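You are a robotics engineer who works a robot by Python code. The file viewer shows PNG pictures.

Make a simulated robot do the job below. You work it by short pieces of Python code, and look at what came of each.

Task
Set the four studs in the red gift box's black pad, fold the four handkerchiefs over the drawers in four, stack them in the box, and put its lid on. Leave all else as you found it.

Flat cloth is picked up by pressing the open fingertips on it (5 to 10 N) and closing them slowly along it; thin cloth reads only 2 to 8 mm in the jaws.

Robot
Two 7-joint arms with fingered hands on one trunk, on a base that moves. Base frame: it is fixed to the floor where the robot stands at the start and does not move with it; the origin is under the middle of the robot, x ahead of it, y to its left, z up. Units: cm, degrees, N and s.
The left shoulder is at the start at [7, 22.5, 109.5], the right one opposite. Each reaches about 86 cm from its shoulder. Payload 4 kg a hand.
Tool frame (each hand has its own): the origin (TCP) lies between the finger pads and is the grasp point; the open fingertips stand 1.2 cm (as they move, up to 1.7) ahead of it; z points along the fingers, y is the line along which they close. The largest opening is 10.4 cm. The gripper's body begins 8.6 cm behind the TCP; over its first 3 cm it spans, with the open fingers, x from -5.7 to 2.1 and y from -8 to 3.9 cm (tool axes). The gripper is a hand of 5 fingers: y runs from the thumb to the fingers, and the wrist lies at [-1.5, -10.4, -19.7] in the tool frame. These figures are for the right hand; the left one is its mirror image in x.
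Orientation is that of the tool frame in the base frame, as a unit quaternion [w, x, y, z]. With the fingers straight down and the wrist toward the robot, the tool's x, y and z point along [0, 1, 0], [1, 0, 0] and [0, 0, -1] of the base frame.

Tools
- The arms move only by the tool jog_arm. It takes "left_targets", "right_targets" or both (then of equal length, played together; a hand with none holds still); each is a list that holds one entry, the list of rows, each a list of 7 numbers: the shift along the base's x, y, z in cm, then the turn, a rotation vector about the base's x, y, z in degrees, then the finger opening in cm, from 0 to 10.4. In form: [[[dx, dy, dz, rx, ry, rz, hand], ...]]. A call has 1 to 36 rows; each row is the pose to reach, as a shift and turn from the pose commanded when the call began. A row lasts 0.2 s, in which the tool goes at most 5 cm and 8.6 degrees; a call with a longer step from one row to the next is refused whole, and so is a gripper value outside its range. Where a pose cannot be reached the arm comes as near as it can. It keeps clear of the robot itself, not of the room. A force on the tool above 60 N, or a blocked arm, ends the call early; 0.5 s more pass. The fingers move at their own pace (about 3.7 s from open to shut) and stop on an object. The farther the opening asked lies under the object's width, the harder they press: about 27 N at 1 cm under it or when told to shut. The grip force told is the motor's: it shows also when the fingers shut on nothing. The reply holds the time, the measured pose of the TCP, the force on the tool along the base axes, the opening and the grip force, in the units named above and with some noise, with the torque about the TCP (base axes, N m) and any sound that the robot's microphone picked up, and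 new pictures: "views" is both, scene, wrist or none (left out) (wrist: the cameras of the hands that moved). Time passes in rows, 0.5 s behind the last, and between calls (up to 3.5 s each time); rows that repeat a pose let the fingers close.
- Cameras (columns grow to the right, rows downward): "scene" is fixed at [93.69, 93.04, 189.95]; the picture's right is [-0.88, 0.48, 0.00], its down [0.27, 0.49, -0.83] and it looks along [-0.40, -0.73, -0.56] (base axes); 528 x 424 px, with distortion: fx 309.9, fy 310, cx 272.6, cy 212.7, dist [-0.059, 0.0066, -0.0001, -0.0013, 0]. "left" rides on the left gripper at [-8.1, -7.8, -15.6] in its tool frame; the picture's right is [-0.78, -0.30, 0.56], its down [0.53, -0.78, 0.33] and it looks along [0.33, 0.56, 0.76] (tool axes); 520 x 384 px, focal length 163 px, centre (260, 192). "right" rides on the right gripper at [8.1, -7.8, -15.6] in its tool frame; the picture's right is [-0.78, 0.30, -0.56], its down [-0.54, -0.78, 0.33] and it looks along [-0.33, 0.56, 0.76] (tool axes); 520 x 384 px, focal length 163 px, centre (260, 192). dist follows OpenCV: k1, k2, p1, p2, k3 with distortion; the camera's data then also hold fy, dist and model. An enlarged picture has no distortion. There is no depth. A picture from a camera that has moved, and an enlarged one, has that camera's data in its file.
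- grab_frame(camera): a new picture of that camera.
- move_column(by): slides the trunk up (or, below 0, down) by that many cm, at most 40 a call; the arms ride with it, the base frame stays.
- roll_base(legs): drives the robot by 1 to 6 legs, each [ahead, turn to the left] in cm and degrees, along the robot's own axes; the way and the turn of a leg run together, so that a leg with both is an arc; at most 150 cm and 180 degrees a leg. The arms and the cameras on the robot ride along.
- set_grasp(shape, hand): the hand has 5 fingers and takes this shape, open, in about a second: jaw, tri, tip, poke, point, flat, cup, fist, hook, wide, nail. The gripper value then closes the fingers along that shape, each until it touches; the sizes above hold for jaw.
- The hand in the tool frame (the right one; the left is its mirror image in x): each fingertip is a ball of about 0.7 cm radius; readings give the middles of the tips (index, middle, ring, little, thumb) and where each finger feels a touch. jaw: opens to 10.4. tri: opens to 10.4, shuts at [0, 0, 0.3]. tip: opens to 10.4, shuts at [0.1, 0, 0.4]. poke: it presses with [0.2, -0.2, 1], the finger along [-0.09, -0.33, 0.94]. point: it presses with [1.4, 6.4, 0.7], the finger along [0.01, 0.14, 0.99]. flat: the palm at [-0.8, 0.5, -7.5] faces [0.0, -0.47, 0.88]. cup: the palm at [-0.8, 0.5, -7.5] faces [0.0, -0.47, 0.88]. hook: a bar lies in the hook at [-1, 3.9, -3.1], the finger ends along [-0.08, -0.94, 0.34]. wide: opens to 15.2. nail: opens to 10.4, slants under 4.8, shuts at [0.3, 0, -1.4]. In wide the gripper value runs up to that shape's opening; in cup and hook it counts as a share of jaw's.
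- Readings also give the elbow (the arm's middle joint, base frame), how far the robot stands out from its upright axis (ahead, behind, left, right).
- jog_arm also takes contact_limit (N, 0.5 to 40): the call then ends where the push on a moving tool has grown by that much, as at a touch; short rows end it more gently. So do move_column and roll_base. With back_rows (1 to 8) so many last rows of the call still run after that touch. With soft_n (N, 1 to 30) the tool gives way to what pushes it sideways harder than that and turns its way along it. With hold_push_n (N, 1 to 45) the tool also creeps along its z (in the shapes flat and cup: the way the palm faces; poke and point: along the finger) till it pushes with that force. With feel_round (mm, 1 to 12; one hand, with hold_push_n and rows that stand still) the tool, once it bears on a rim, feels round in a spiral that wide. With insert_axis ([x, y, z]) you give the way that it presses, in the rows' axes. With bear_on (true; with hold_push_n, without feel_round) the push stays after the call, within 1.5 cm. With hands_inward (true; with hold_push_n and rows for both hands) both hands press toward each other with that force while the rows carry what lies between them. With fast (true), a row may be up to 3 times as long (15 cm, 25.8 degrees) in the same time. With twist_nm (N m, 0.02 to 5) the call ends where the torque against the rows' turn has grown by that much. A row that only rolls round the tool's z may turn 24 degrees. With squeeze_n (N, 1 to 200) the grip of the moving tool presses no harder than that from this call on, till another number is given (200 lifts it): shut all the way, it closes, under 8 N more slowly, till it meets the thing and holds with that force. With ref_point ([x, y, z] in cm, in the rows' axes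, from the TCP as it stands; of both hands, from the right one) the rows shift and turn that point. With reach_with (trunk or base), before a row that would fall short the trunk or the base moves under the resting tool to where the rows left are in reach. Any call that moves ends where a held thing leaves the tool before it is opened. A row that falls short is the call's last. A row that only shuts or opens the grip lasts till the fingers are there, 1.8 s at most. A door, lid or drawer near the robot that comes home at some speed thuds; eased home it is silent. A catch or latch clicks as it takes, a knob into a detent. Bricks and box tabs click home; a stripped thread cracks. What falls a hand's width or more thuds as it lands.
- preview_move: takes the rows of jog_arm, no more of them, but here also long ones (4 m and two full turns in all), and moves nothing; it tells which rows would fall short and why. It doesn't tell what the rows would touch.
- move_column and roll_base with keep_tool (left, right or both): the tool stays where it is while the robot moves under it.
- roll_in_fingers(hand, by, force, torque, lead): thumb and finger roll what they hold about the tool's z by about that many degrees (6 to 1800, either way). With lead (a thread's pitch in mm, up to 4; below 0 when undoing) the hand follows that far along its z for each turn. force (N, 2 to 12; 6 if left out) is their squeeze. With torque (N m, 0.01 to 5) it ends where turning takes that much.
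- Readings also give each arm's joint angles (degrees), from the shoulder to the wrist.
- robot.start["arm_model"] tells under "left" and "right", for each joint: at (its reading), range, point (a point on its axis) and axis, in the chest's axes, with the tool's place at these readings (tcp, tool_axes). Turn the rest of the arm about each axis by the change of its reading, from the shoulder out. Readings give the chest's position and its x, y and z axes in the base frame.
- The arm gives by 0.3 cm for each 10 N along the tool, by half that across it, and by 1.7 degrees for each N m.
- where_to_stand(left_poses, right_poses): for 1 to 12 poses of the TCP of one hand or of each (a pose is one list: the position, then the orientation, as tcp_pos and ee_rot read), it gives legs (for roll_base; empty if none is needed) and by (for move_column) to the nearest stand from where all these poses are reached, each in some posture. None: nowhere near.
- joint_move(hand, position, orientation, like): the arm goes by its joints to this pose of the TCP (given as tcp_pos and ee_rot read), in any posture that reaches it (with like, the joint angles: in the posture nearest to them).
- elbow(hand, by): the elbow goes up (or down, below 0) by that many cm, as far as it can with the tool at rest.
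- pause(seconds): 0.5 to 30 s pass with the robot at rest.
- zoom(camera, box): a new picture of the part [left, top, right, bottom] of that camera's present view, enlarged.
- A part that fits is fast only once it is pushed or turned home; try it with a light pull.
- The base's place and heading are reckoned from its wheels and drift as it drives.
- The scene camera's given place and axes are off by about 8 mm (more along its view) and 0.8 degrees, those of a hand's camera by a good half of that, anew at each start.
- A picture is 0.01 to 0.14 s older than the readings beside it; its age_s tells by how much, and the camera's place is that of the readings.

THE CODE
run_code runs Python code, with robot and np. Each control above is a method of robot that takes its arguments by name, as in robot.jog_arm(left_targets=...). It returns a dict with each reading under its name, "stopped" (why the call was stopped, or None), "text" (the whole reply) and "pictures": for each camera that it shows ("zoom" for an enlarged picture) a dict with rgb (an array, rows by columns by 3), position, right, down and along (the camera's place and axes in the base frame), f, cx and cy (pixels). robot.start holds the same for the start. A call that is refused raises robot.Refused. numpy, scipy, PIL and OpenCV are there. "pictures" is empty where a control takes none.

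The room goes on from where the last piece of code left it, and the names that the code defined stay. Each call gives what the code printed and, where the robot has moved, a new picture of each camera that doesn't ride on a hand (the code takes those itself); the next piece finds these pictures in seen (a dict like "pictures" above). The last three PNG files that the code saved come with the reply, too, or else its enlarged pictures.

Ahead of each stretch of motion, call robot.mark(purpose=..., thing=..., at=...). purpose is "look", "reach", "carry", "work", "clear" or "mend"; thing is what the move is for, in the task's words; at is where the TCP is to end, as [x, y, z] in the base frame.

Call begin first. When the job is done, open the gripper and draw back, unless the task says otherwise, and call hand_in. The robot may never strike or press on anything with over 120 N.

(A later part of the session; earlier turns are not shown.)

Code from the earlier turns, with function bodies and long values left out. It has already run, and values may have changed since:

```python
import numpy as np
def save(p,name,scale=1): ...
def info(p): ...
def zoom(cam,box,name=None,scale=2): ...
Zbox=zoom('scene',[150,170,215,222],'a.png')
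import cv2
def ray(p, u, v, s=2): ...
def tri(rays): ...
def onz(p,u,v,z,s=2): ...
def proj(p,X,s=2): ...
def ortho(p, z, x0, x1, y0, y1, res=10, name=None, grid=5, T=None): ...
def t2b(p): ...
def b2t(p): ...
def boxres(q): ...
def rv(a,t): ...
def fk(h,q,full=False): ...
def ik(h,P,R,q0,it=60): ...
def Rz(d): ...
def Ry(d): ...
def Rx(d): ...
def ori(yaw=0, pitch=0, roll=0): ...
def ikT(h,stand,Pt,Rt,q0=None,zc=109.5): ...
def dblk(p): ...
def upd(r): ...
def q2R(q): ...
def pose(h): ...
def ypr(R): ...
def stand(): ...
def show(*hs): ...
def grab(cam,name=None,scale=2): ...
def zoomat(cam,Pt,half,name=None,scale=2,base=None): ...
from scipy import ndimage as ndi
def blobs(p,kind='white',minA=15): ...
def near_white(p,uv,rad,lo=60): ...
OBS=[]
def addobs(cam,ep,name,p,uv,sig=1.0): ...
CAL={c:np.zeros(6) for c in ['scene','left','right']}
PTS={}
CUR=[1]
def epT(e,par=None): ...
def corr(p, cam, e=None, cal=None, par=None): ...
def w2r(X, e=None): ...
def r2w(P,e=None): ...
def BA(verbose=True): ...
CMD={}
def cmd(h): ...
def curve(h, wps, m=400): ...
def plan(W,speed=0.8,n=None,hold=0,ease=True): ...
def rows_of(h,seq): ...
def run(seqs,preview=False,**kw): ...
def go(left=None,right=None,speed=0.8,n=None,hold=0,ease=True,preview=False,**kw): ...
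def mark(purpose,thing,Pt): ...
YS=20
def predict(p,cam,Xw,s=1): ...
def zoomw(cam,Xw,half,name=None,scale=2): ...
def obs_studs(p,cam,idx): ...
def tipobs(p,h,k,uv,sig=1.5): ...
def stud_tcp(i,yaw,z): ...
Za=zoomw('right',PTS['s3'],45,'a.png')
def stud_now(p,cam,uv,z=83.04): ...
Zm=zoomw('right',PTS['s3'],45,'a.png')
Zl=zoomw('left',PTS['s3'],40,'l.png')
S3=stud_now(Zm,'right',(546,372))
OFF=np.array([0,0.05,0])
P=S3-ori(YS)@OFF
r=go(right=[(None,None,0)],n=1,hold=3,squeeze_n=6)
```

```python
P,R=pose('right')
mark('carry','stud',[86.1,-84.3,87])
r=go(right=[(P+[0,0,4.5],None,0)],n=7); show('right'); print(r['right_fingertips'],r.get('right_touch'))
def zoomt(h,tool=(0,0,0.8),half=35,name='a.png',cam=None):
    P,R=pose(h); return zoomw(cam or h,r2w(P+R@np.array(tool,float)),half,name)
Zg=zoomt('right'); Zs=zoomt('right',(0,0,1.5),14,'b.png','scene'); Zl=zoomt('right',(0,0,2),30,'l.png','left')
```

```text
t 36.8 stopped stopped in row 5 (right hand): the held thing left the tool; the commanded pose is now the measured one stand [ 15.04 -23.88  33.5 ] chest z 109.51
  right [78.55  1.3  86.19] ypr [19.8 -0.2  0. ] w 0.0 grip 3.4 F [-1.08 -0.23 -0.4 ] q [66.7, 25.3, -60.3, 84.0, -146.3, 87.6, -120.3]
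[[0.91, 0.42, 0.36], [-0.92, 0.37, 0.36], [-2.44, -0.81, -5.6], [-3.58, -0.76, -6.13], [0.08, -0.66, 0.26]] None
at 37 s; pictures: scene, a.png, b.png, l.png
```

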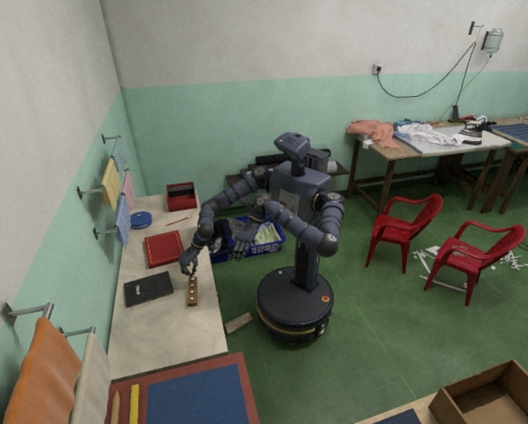

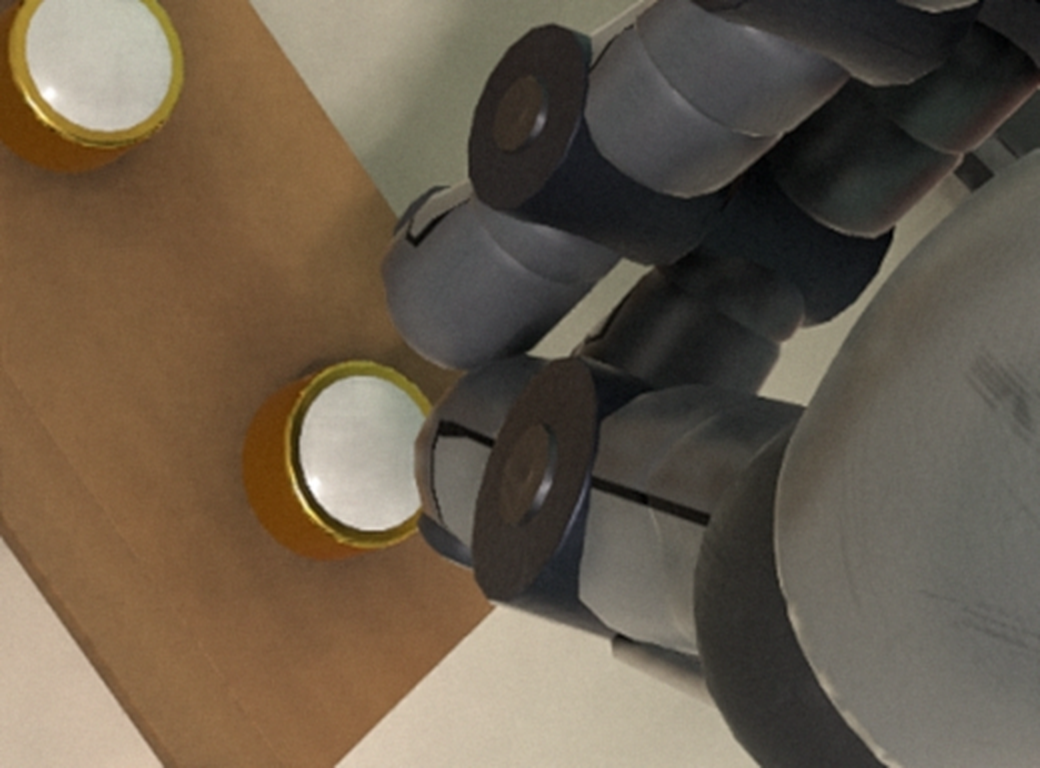

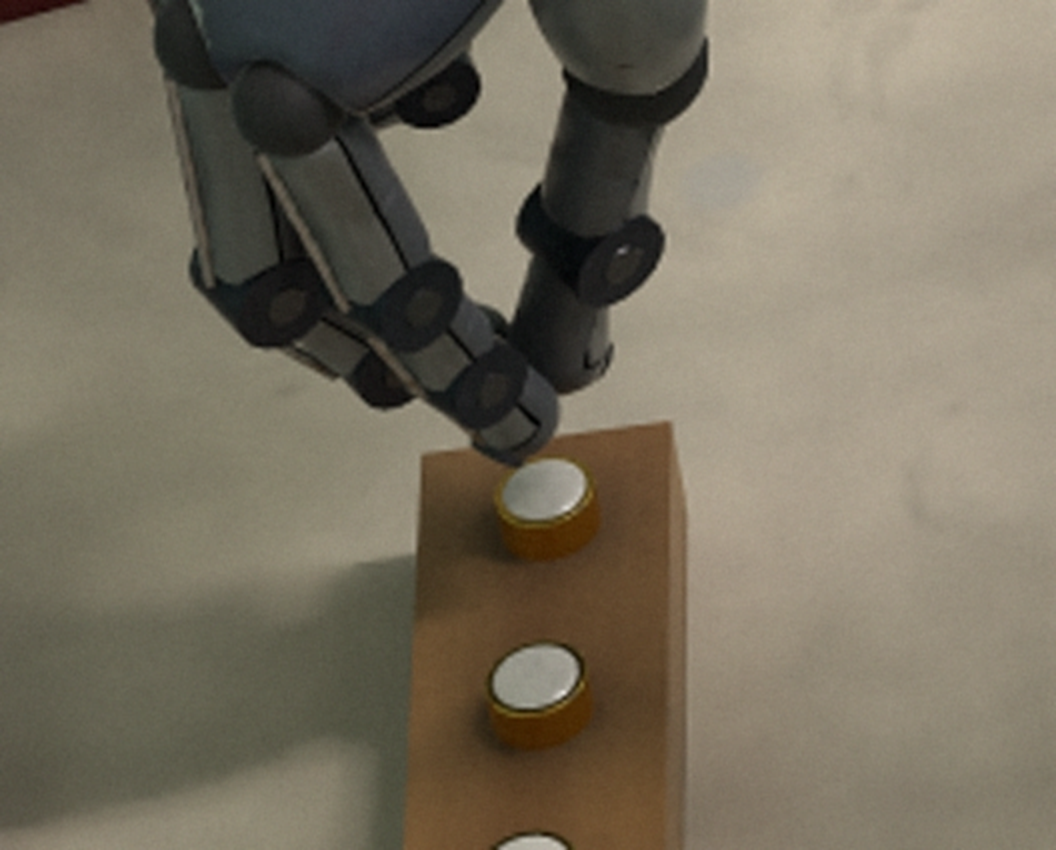

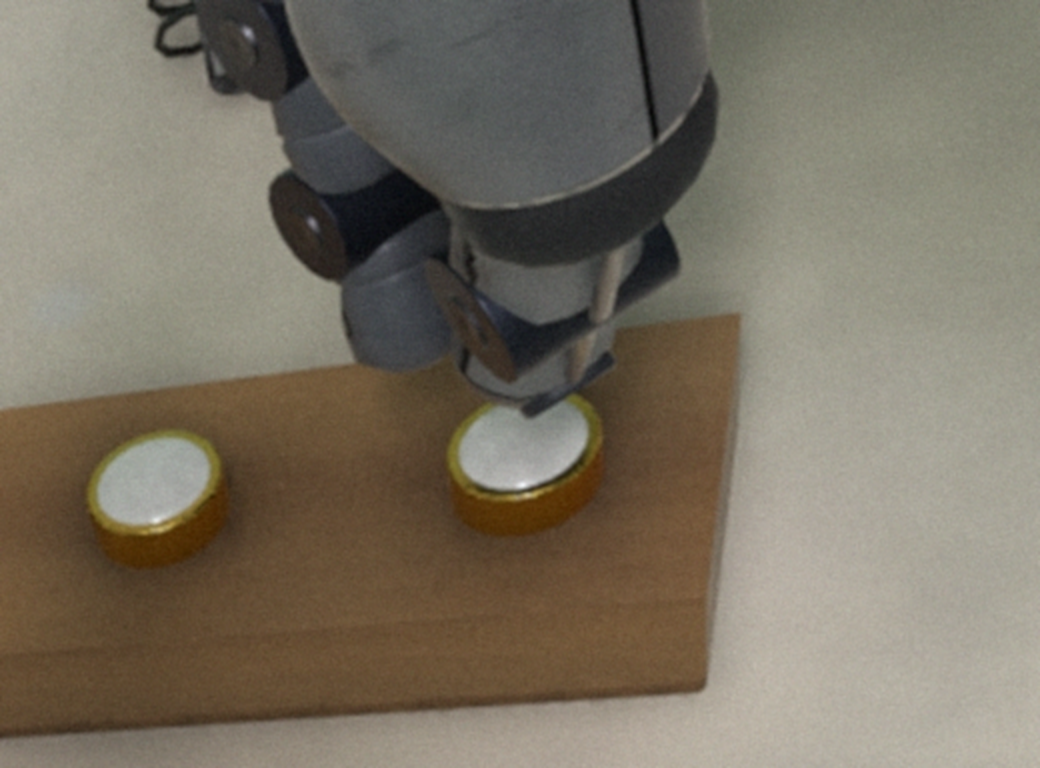

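```python
S3=stud_now(Zg,'right',(363,453)); print(S3)
mark('mend','stud',S3+[0,0,-1])
r=upd(robot.set_grasp(shape='nail',hand='right')); print(r['right_fingertips'],r['right_width'])
CMD['right']=(CMD['right'][0],CMD['right'][1],r['right_width'])
P=S3-ori(YS)@np.array([0.2,-0.05,0]); P[2]=84.6
r=go(right=[(P,ori(YS),2.8)],n=12,hold=2); show('right'); print(r['right_fingertips'])
Zm=zoomt('right',(0,0,0),50); Zs=zoomt('right',(0,0,-1),20,'b.png','scene'); Zl=zoomt('right',(0,0,0),45,'l.png','left')
```

```text
[78.38  1.26 83.04]
[[0.2, 5.78, 0.29], [-0.95, -0.36, -4.7], [-2.58, -0.73, -5.51], [-3.72, -0.76, -6.15], [0.03, -5.59, 0.31]] 9.77
t 41.0 stopped None stand [ 15.04 -23.88  33.5 ] chest z 109.51
  right [78.51  1.07 84.59] ypr [19.8 -0.2  0. ] w 2.77 grip 0.0 F [-0.54  0.6   1.8 ] q [65.3, 25.8, -61.0, 84.1, -147.0, 86.1, -119.6]
[[0.2, 2.08, -1.43], [-0.93, -0.41, -4.78], [-2.58, -0.73, -5.51], [-3.57, -0.82, -6.14], [0.19, -2.15, -1.49]]
at 41 s; pictures: scene, a.png, b.png, l.png
```

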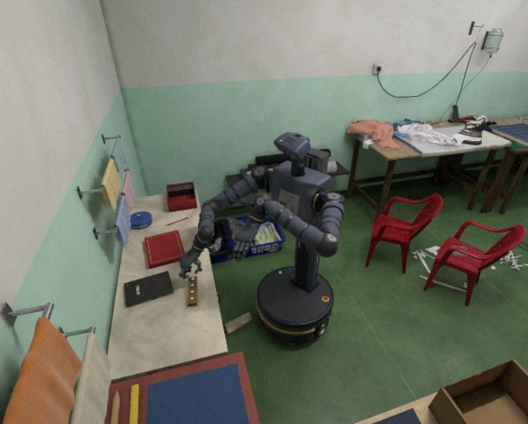

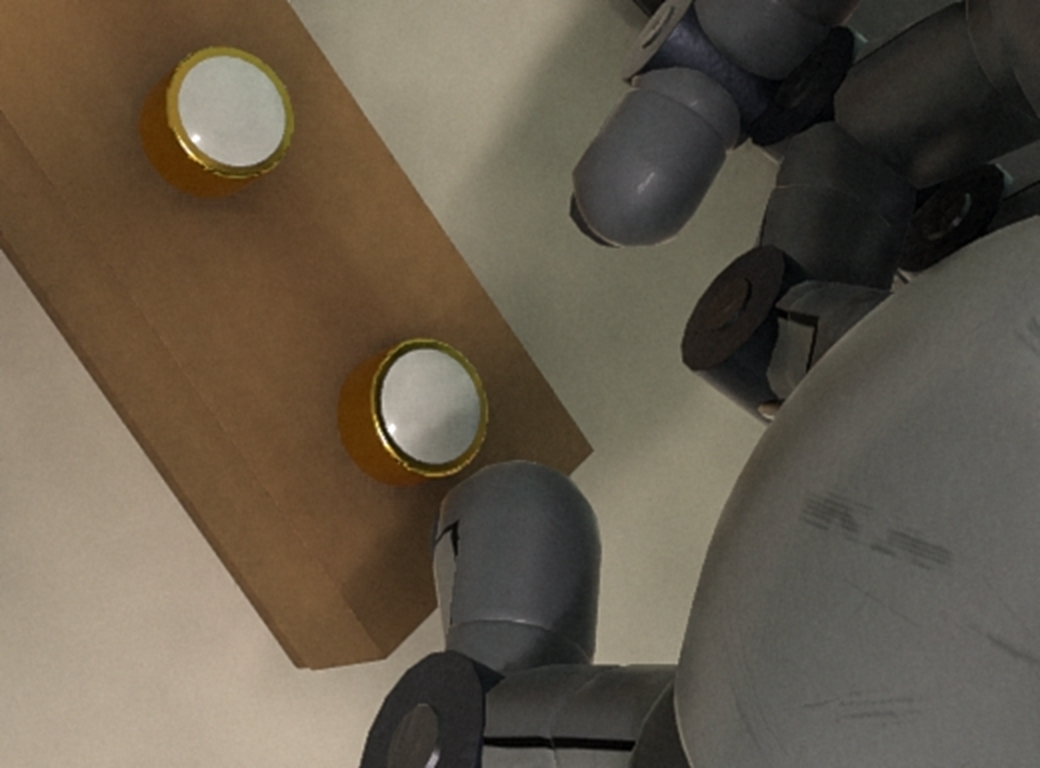

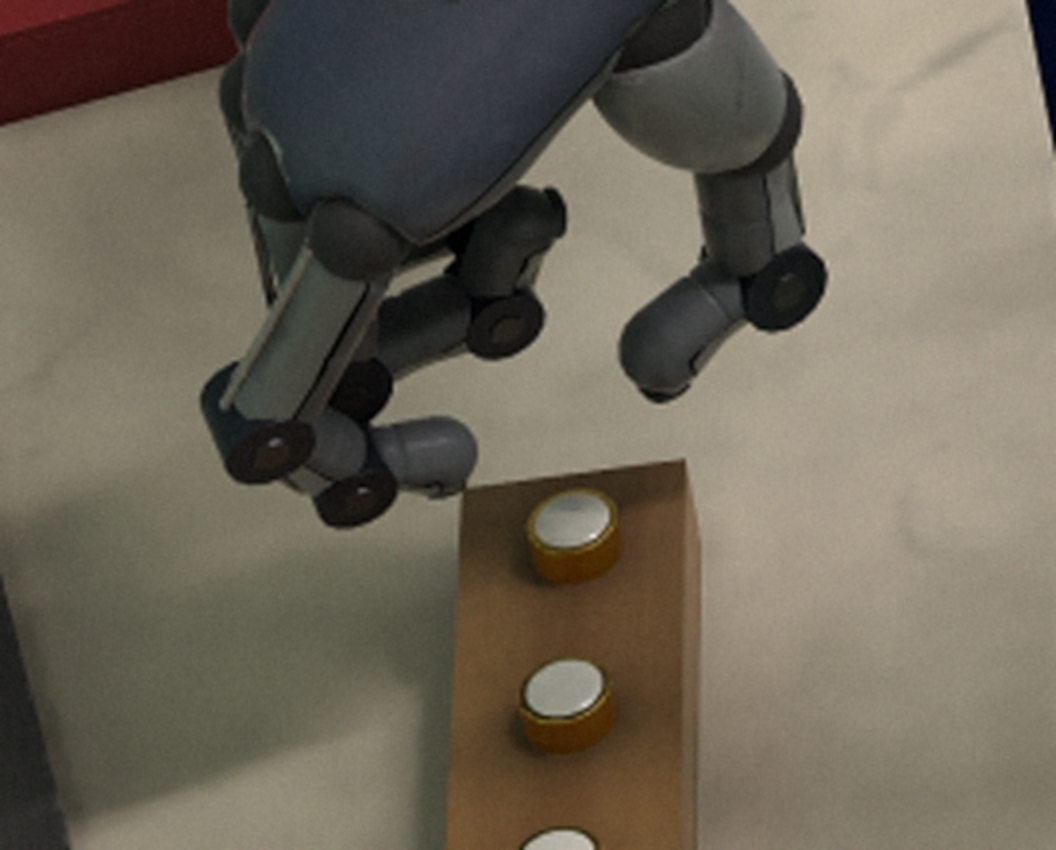

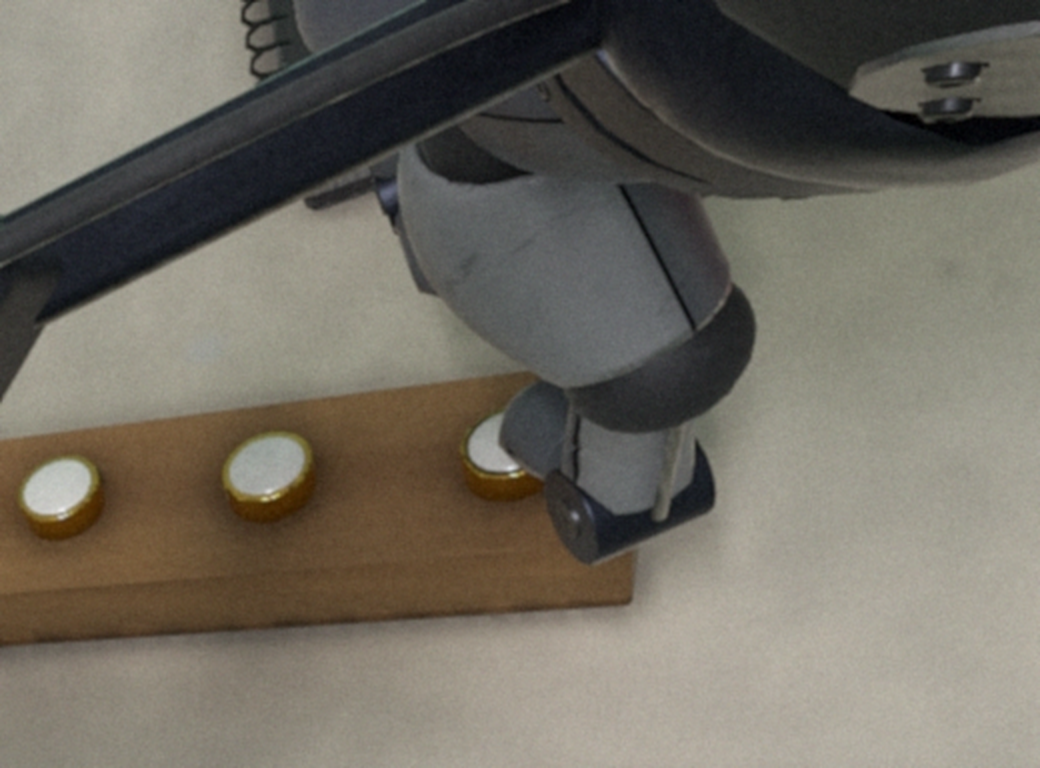

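```python
S3=stud_now(Zm,'right',(431,407)); print(S3)
OFF=np.array([0.24,-0.04,0])
P=S3-ori(YS)@OFF; P[2]=82.0
r=go(right=[(P,ori(YS),2.8)],n=5,hold=0); show('right'); print(r['right_fingertips'],r.get('right_touch'))
r=go(right=[(None,None,2.8)],n=1,hold=5,hold_push_n=3); show('right'); print(r['right_fingertips'],r.get('right_touch'))
Zg=zoomt('right',(0,0,-1),40); Zs=zoomt('right',(0,0,-1),15,'b.png','scene')
```

```text
[78.43  1.21 83.04]
t 42.5 stopped None stand [ 15.04 -23.88  33.5 ] chest z 109.51
  right [78.54  1.02 81.99] ypr [19.8 -0.2  0. ] w 2.77 grip 0.0 F [-0.51 -1.44  1.3 ] q [63.3, 25.9, -62.4, 83.2, -148.4, 83.3, -118.6]
[[0.2, 2.08, -1.43], [-0.93, -0.41, -4.78], [-2.58, -0.73, -5.51], [-3.57, -0.82, -6.14], [0.19, -2.15, -1.49]] None
t 44.2 stopped None stand [ 15.04 -23.88  33.5 ] chest z 109.51
  right [78.57  1.01 81.63] ypr [19.8 -0.2  0. ] w 2.77 grip 0.1 F [-0.68 -0.66  0.7 ] q [63.1, 25.9, -62.5, 83.0, -148.6, 82.8, -118.5]
[[0.2, 2.08, -1.43], [-0.93, -0.41, -4.78], [-2.58, -0.73, -5.51], [-3.57, -0.82, -6.14], [0.19, -2.15, -1.49]] None
at 44 s; pictures: scene, a.png, b.png
```

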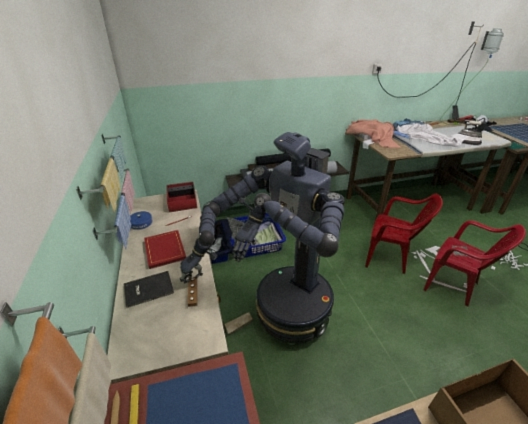

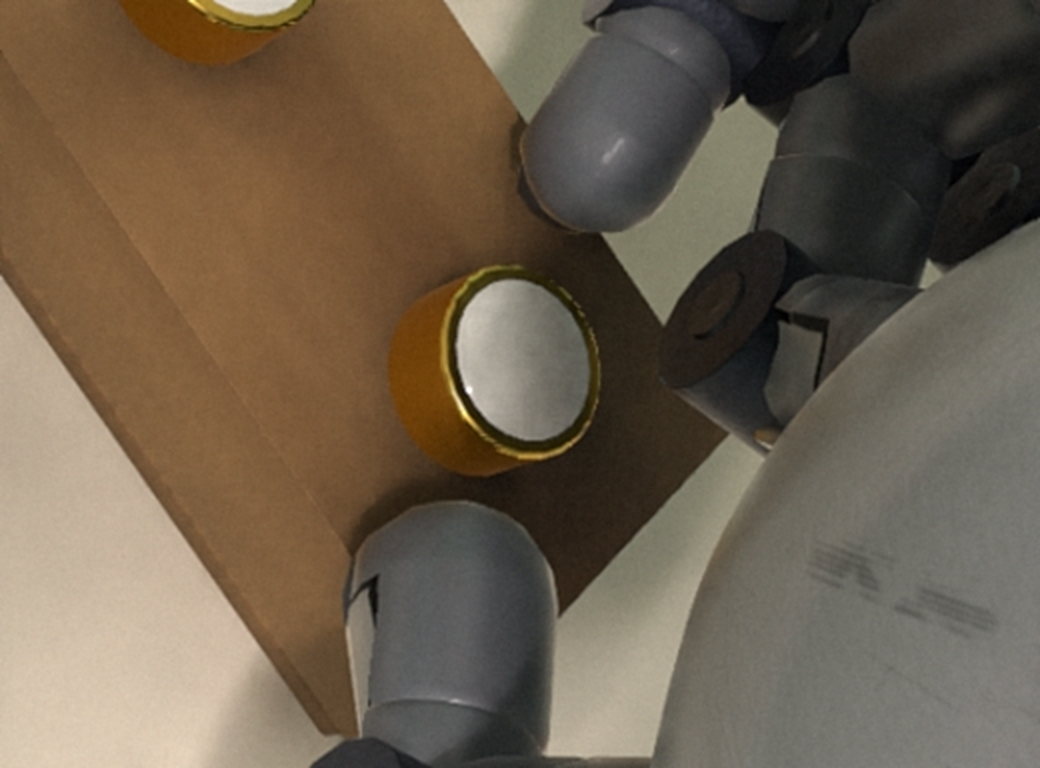

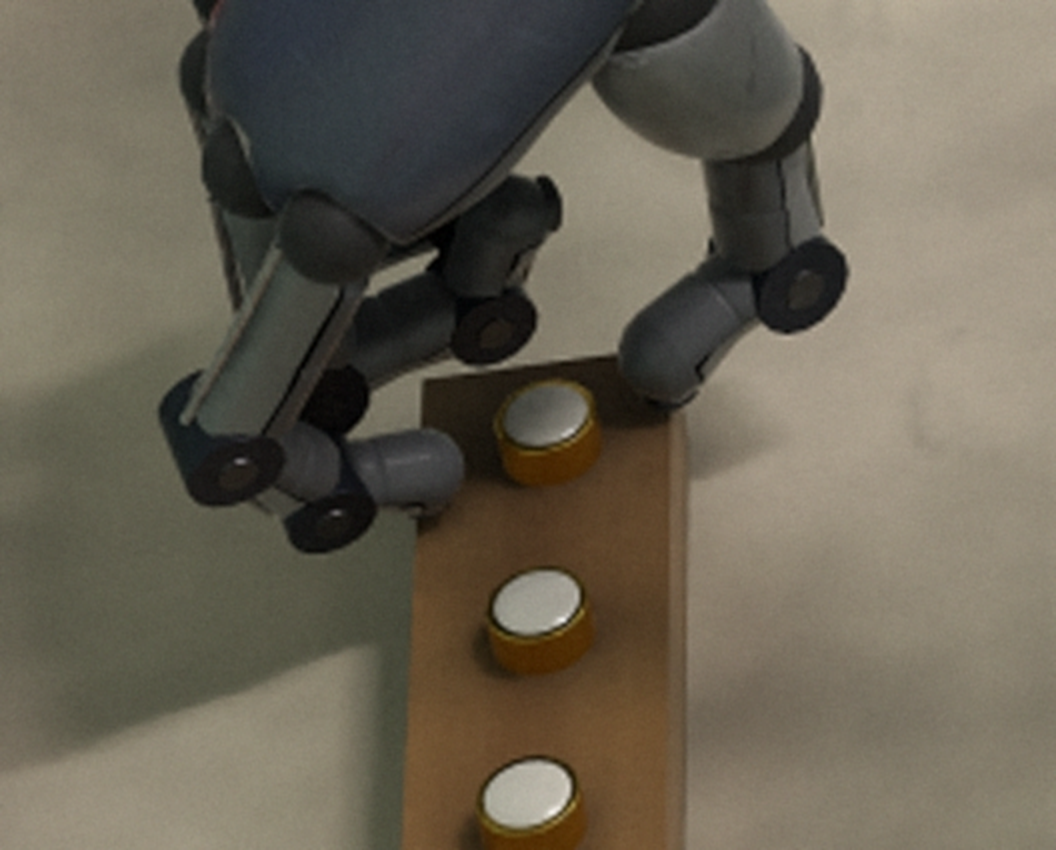

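```python
r=go(right=[(None,None,2.8)],n=1,hold=4,hold_push_n=3); show('right'); print(r['right_fingertips'],r.get('right_touch'))
if r.get('right_touch'):
    r=go(right=[(None,None,0)],n=1,hold=3,hold_push_n=3,squeeze_n=5); show('right'); print(r['right_fingertips'],r.get('right_touch'))
Zg=zoomt('right',(0,0,-1),40); Zs=zoomt('right',(0,0,-1),15,'b.png','scene')
```

```text
t 45.3 stopped None stand [ 15.04 -23.88  33.5 ] chest z 109.51
  right [78.53  1.02 81.52] ypr [19.8 -0.   0. ] w 2.81 grip 0.1 F [-0.34 -0.79  2.6 ] q [63.0, 25.9, -62.7, 83.0, -148.8, 82.6, -118.3]
[[0.2, 2.08, -1.43], [-0.93, -0.41, -4.78], [-2.58, -0.73, -5.51], [-3.57, -0.82, -6.14], [0.19, -2.15, -1.49]] [[0.6, 1.68, -0.73], None, None, None, [0.21, -2.12, -0.68]]
t 47.2 stopped None stand [ 15.04 -23.88  33.5 ] chest z 109.51
  right [78.56  1.01 81.53] ypr [19.8 -0.   0. ] w 1.15 grip 5.0 F [0.22 0.87 2.8 ] q [63.0, 25.9, -62.7, 83.0, -148.8, 82.6, -118.3]
[[0.29, 1.19, -1.4], [-0.94, -0.38, -5.47], [-2.58, -0.67, -6.36], [-3.65, -0.83, -6.8], [0.24, -1.42, -1.54]] [[0.53, 1.0, -1.01], None, None, None, [0.23, -0.96, -1.42]]
at 47 s; pictures: scene, a.png, b.png
```

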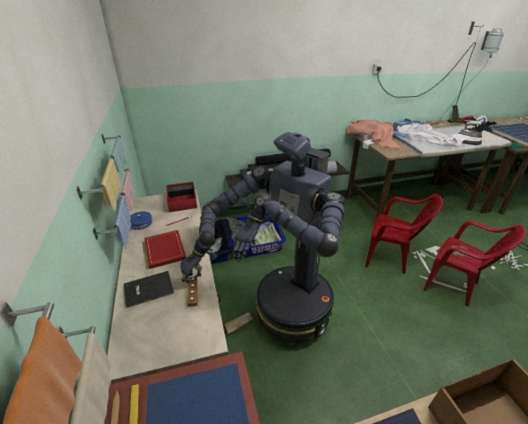

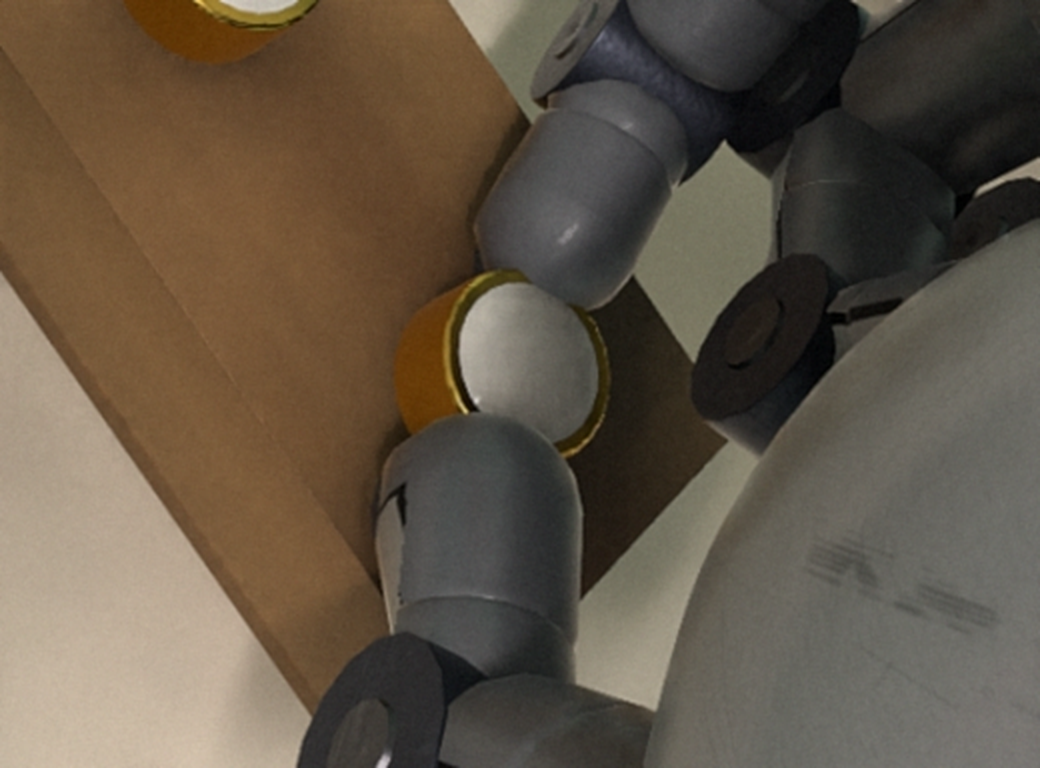

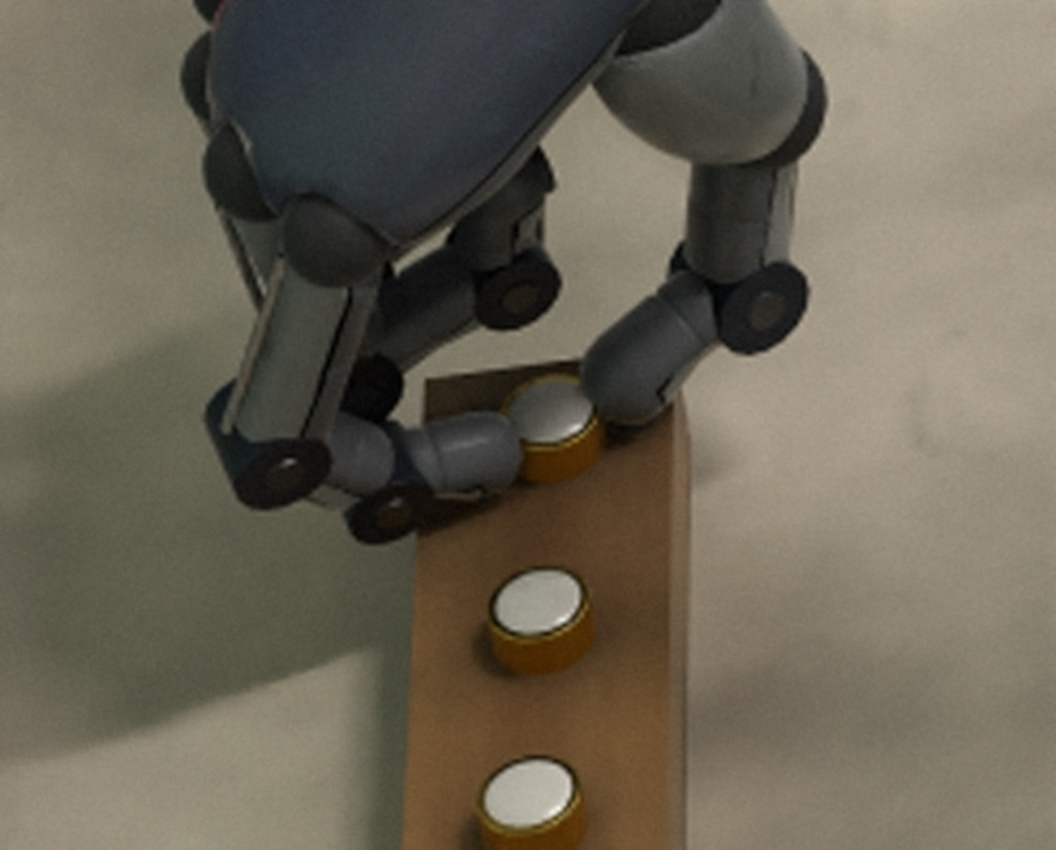

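```python
P,R=pose('right')
mark('carry','stud',[86.1,-84.3,86])
r=go(right=[(P+[0,0,4.0],None,0)],n=5,ease=False); show('right'); print(r['right_fingertips'],r.get('right_touch'))
Zg=zoomt('right',(0,0,-1),40); Zs=zoomt('right',(0,0,0),14,'b.png','scene'); Zl=zoomt('right',(0,0,1),30,'l.png','left')
```

```text
t 48.6 stopped None stand [ 15.04 -23.88  33.5 ] chest z 109.51
  right [78.56  1.04 85.48] ypr [19.8 -0.2  0. ] w 1.18 grip 5.2 F [-0.85  0.64 -1.4 ] q [66.7, 26.1, -61.7, 84.4, -145.9, 86.6, -119.4]
[[0.29, 1.19, -1.4], [-0.93, -0.28, -5.65], [-2.52, -0.62, -6.44], [-3.69, -0.62, -6.96], [0.24, -1.42, -1.54]] [[0.38, 0.69, -1.26], None, None, None, [0.21, -0.86, -1.5]]
at 49 s; pictures: scene, a.png, b.png, l.png
```

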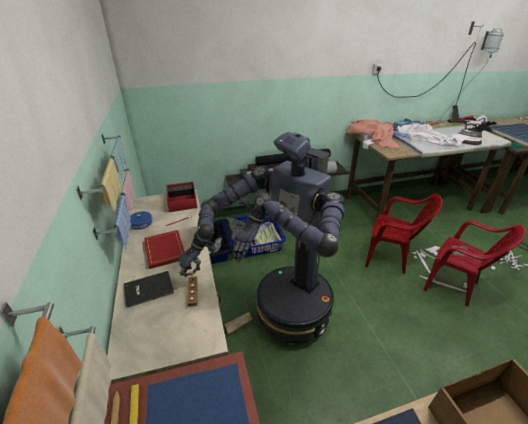

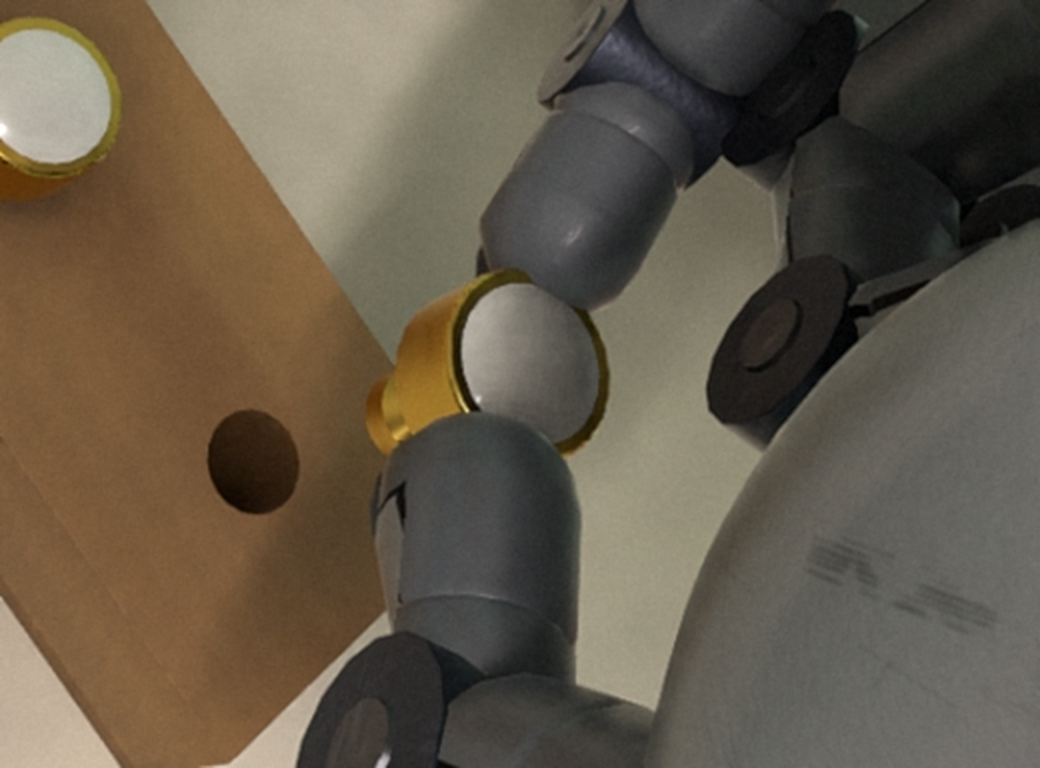

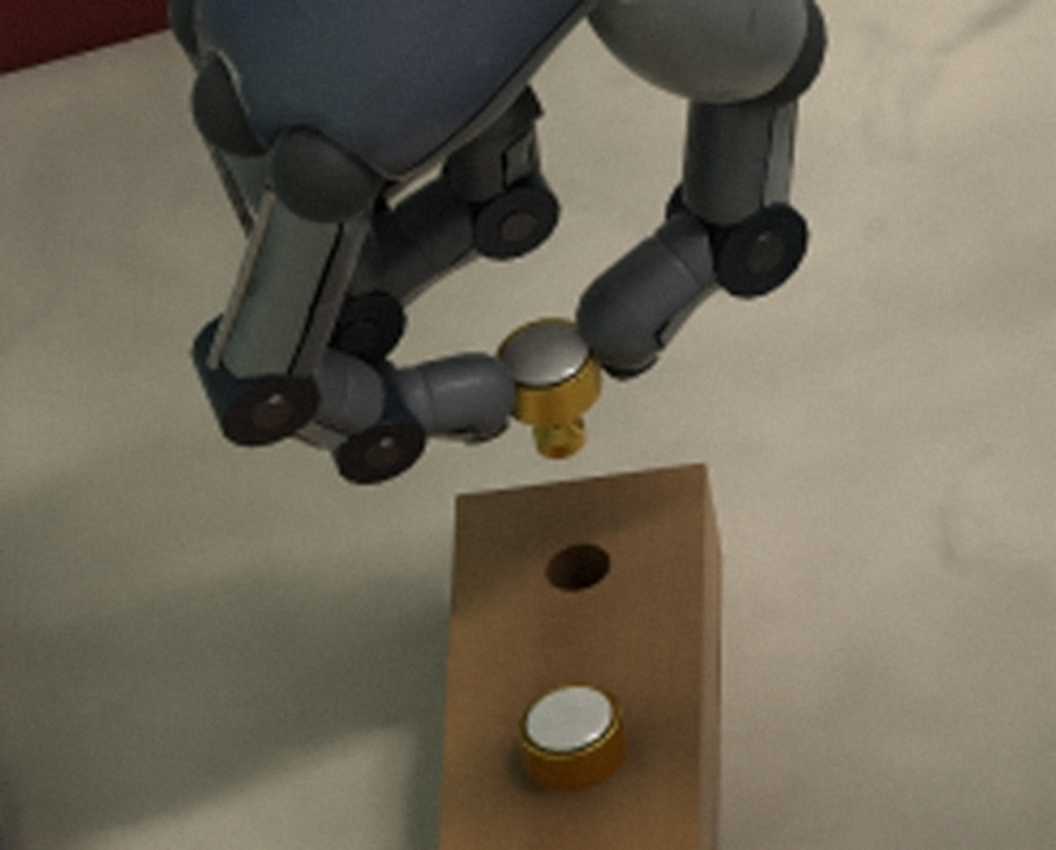

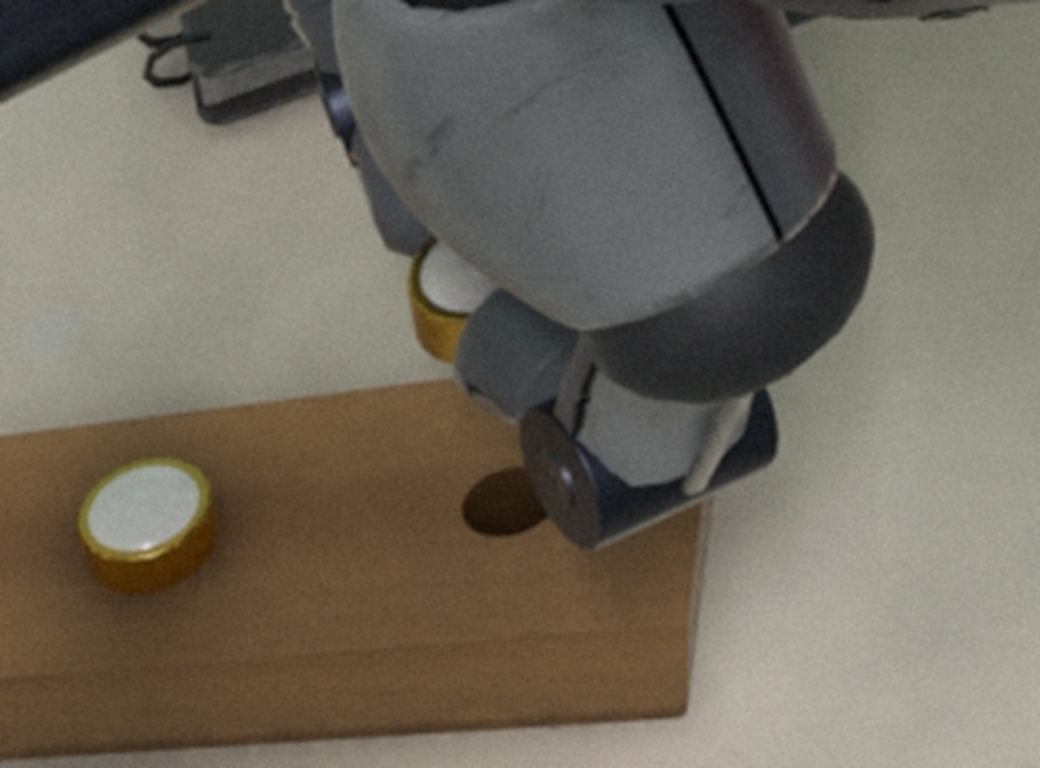

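```python
def rayT(p,cam,uv,s=2):
    q=corr(p,cam,CUR[0]); o,d=ray(q,*uv,s); Re,te=epT(CUR[0]); return b2t(Re.T@(o-te)), b2t(Re.T@d)
P,R=pose('right')
for a,b in [((530,365),(545,351)),((402,412),(561,441)),((253,461),(578,566))]:
    X,e=tri([rayT(Zg,'right',a),rayT(Zs,'scene',b)]); print(X,R.T@(X-P),e)
W=[([77,-10,90.5],ori(16),0),([79,-60,92],ori(2),0),([81,-72,92],ori(0),0)]
print(go(right=W+[([82,-84.3,92],ori(0),0),([82,-84.3,85],None,0)],preview=True))
r=go(right=W,speed=0.6,hold=1); show('right'); print(r['right_fingertips'],r.get('right_touch'))
Zp1=zoomw('right',t2b([80,-82,85.4]),75,'a.png'); Fr1=grab('right','r.png'); Zg=zoomt('right',(0,0,-1),40,'b.png')
```

```text
[78.3   1.25 87.08] [ 0.29 -0.17 -1.59] [0. 0.]
[78.35  1.24 85.08] [ 0.25 -0.13  0.4 ] [0.01 0.01]
[78.47  1.24 82.28] [ 0.21 -0.    3.2 ] [0. 0.]
right hand would fall short: row 20, 21, 22, 23, 24, 25, 26 (row 20: joint 7 at its end (1 is at the shoulder); short by 4.0 cm and 1.0 degrees; another posture of the arm reaches the last pose; with reach_with the robot looks for a place from which the rows are in reach)
right fingertips at the last pose, as now bent (base frame): [[63.7, -99.6, 86.3], [62.0, -100.4, 90.6], [61.4, -101.9, 91.3], [61.1, -103.1, 91.9], [61.2, -99.0, 86.4]]
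t 54.2 stopped None stand [ 15.04 -23.88  33.5 ] chest z 109.58
  right [ 80.07 -67.64  91.89] ypr [ 1.  -0.   0.2] w 1.11 grip 4.5 F [-1.47  0.2   0.1 ] q [70.7, 118.8, -79.0, 91.2, -85.2, 47.1, -172.7]
[[0.29, 1.19, -1.4], [-0.93, -0.28, -5.65], [-2.44, -0.47, -6.48], [-3.69, -0.62, -6.96], [0.25, -1.45, -1.47]] [[0.25, 0.66, -1.18], None, None, None, [0.15, -0.88, -1.56]]
at 54 s; pictures: scene, a.png, r.png, b.png
```

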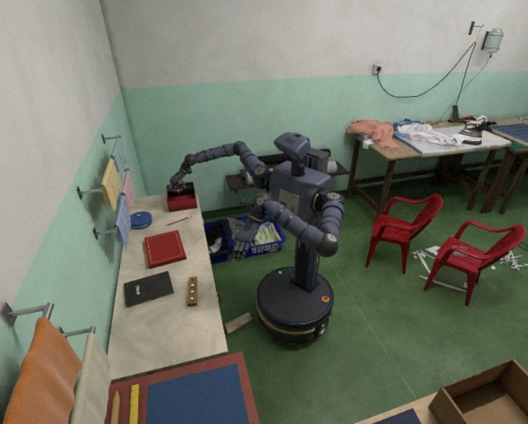

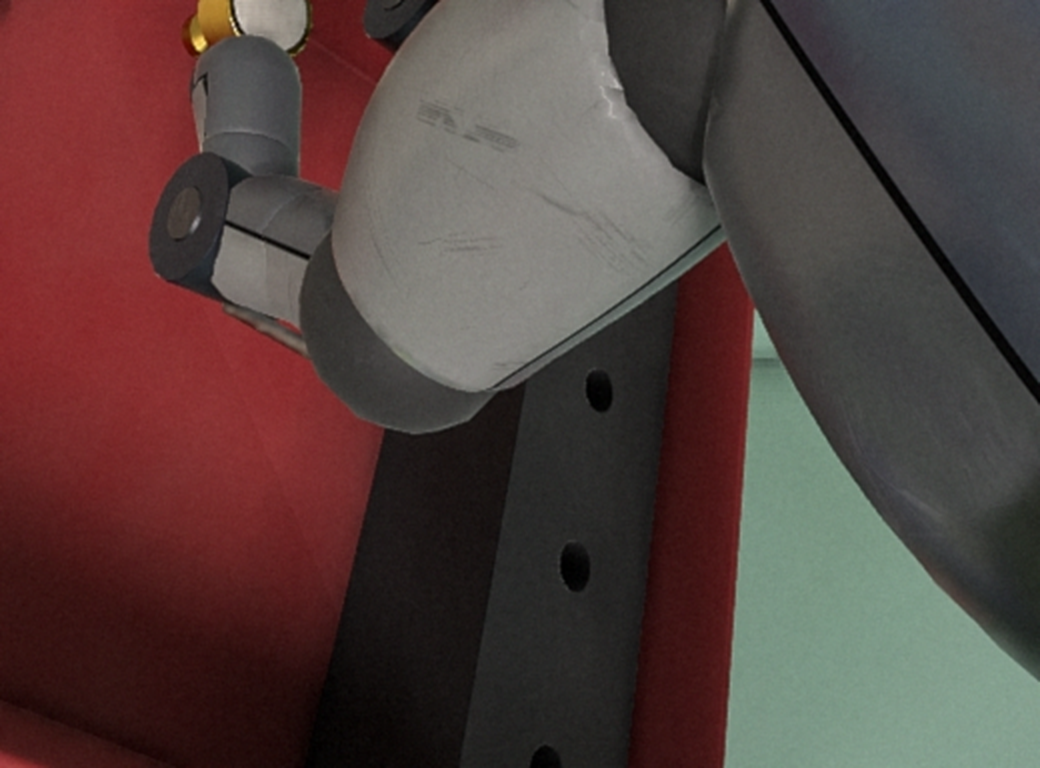

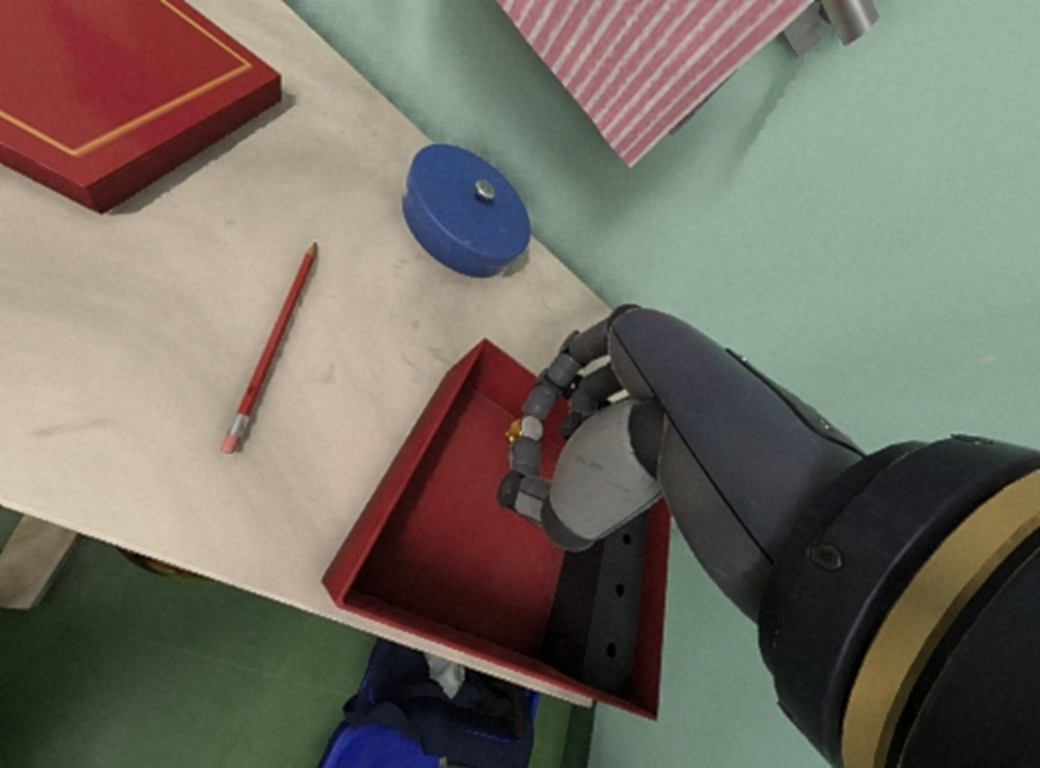

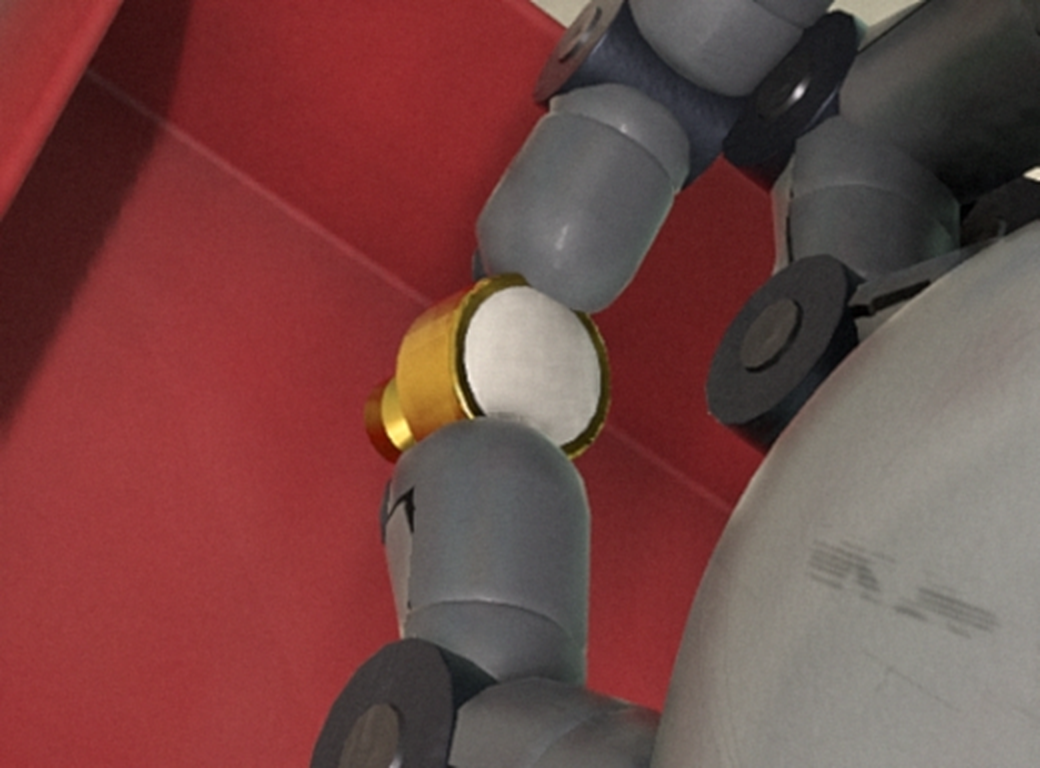

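```python
Zp2=zoom('right',[262,250,362,365],'a.png'); Zp3=zoom('right',[150,160,345,365],'b.png')
def near_dark(p,uv,rad):
    g=cv2.GaussianBlur(p['rgb'].astype(float).mean(2),(0,0),0.8); H,W=g.shape
    Y,X=np.mgrid[:H,:W]; d2=(X+.5-uv[0])**2+(Y+.5-uv[1])**2; win=d2<rad**2
    bg=np.median(g[(d2<(1.25*rad)**2)&~win]); lo=np.percentile(g[win],8); m=(g<0.65*bg+0.35*lo)&win
    lab,n=ndi.label(m); k=1+np.argmax(ndi.sum(m,lab,range(1,n+1))); mm=(lab==k)
    pts=np.argwhere(mm)[:,::-1].astype('int32'); hull=cv2.convexHull(pts); mm=cv2.fillConvexPoly(np.zeros((H,W),'uint8'),hull,1)>0
    ys,xs=np.nonzero(mm); return np.array([xs.mean()+.5,ys.mean()+.5]),4*np.sqrt(np.linalg.eigvalsh(np.cov(xs,ys)))
for i,uv in enumerate([(649,278),(551,291),(453,304),(352,317)]):
    c,a=near_dark(Zbox,np.array(uv)/2,8); print(c*2,a); addobs('scene',0,'h%d'%i,Zbox,c,0.4)
for i,uv in enumerate([(611,650),(620,591),(627,538)]):
    o,d=ray(Fr1,*uv); g=proj(Zp2,o+30*d,1); c,a=near_dark(Zp2,g,13); print(c*2,g*2,a); addobs('right',1,'h%d'%i,Zp2,c,0.5)
```

```text
[650.53 278.23] [ 6.21 12.46]
[552.37 291.18] [ 7.14 12.06]
[453.52 304.7 ] [ 6.92 12.3 ]
[353.31 318.07] [ 6.24 11.96]
[478.58 500.92] [476.56 500.87] [17.58 26.92]
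[506.71 301.04] [506.61 303.85] [15.27 23.43]
[530.32 130.78] [529.98 126.87] [14.1  21.04]
at 54 s; pictures: a.png, b.png
```

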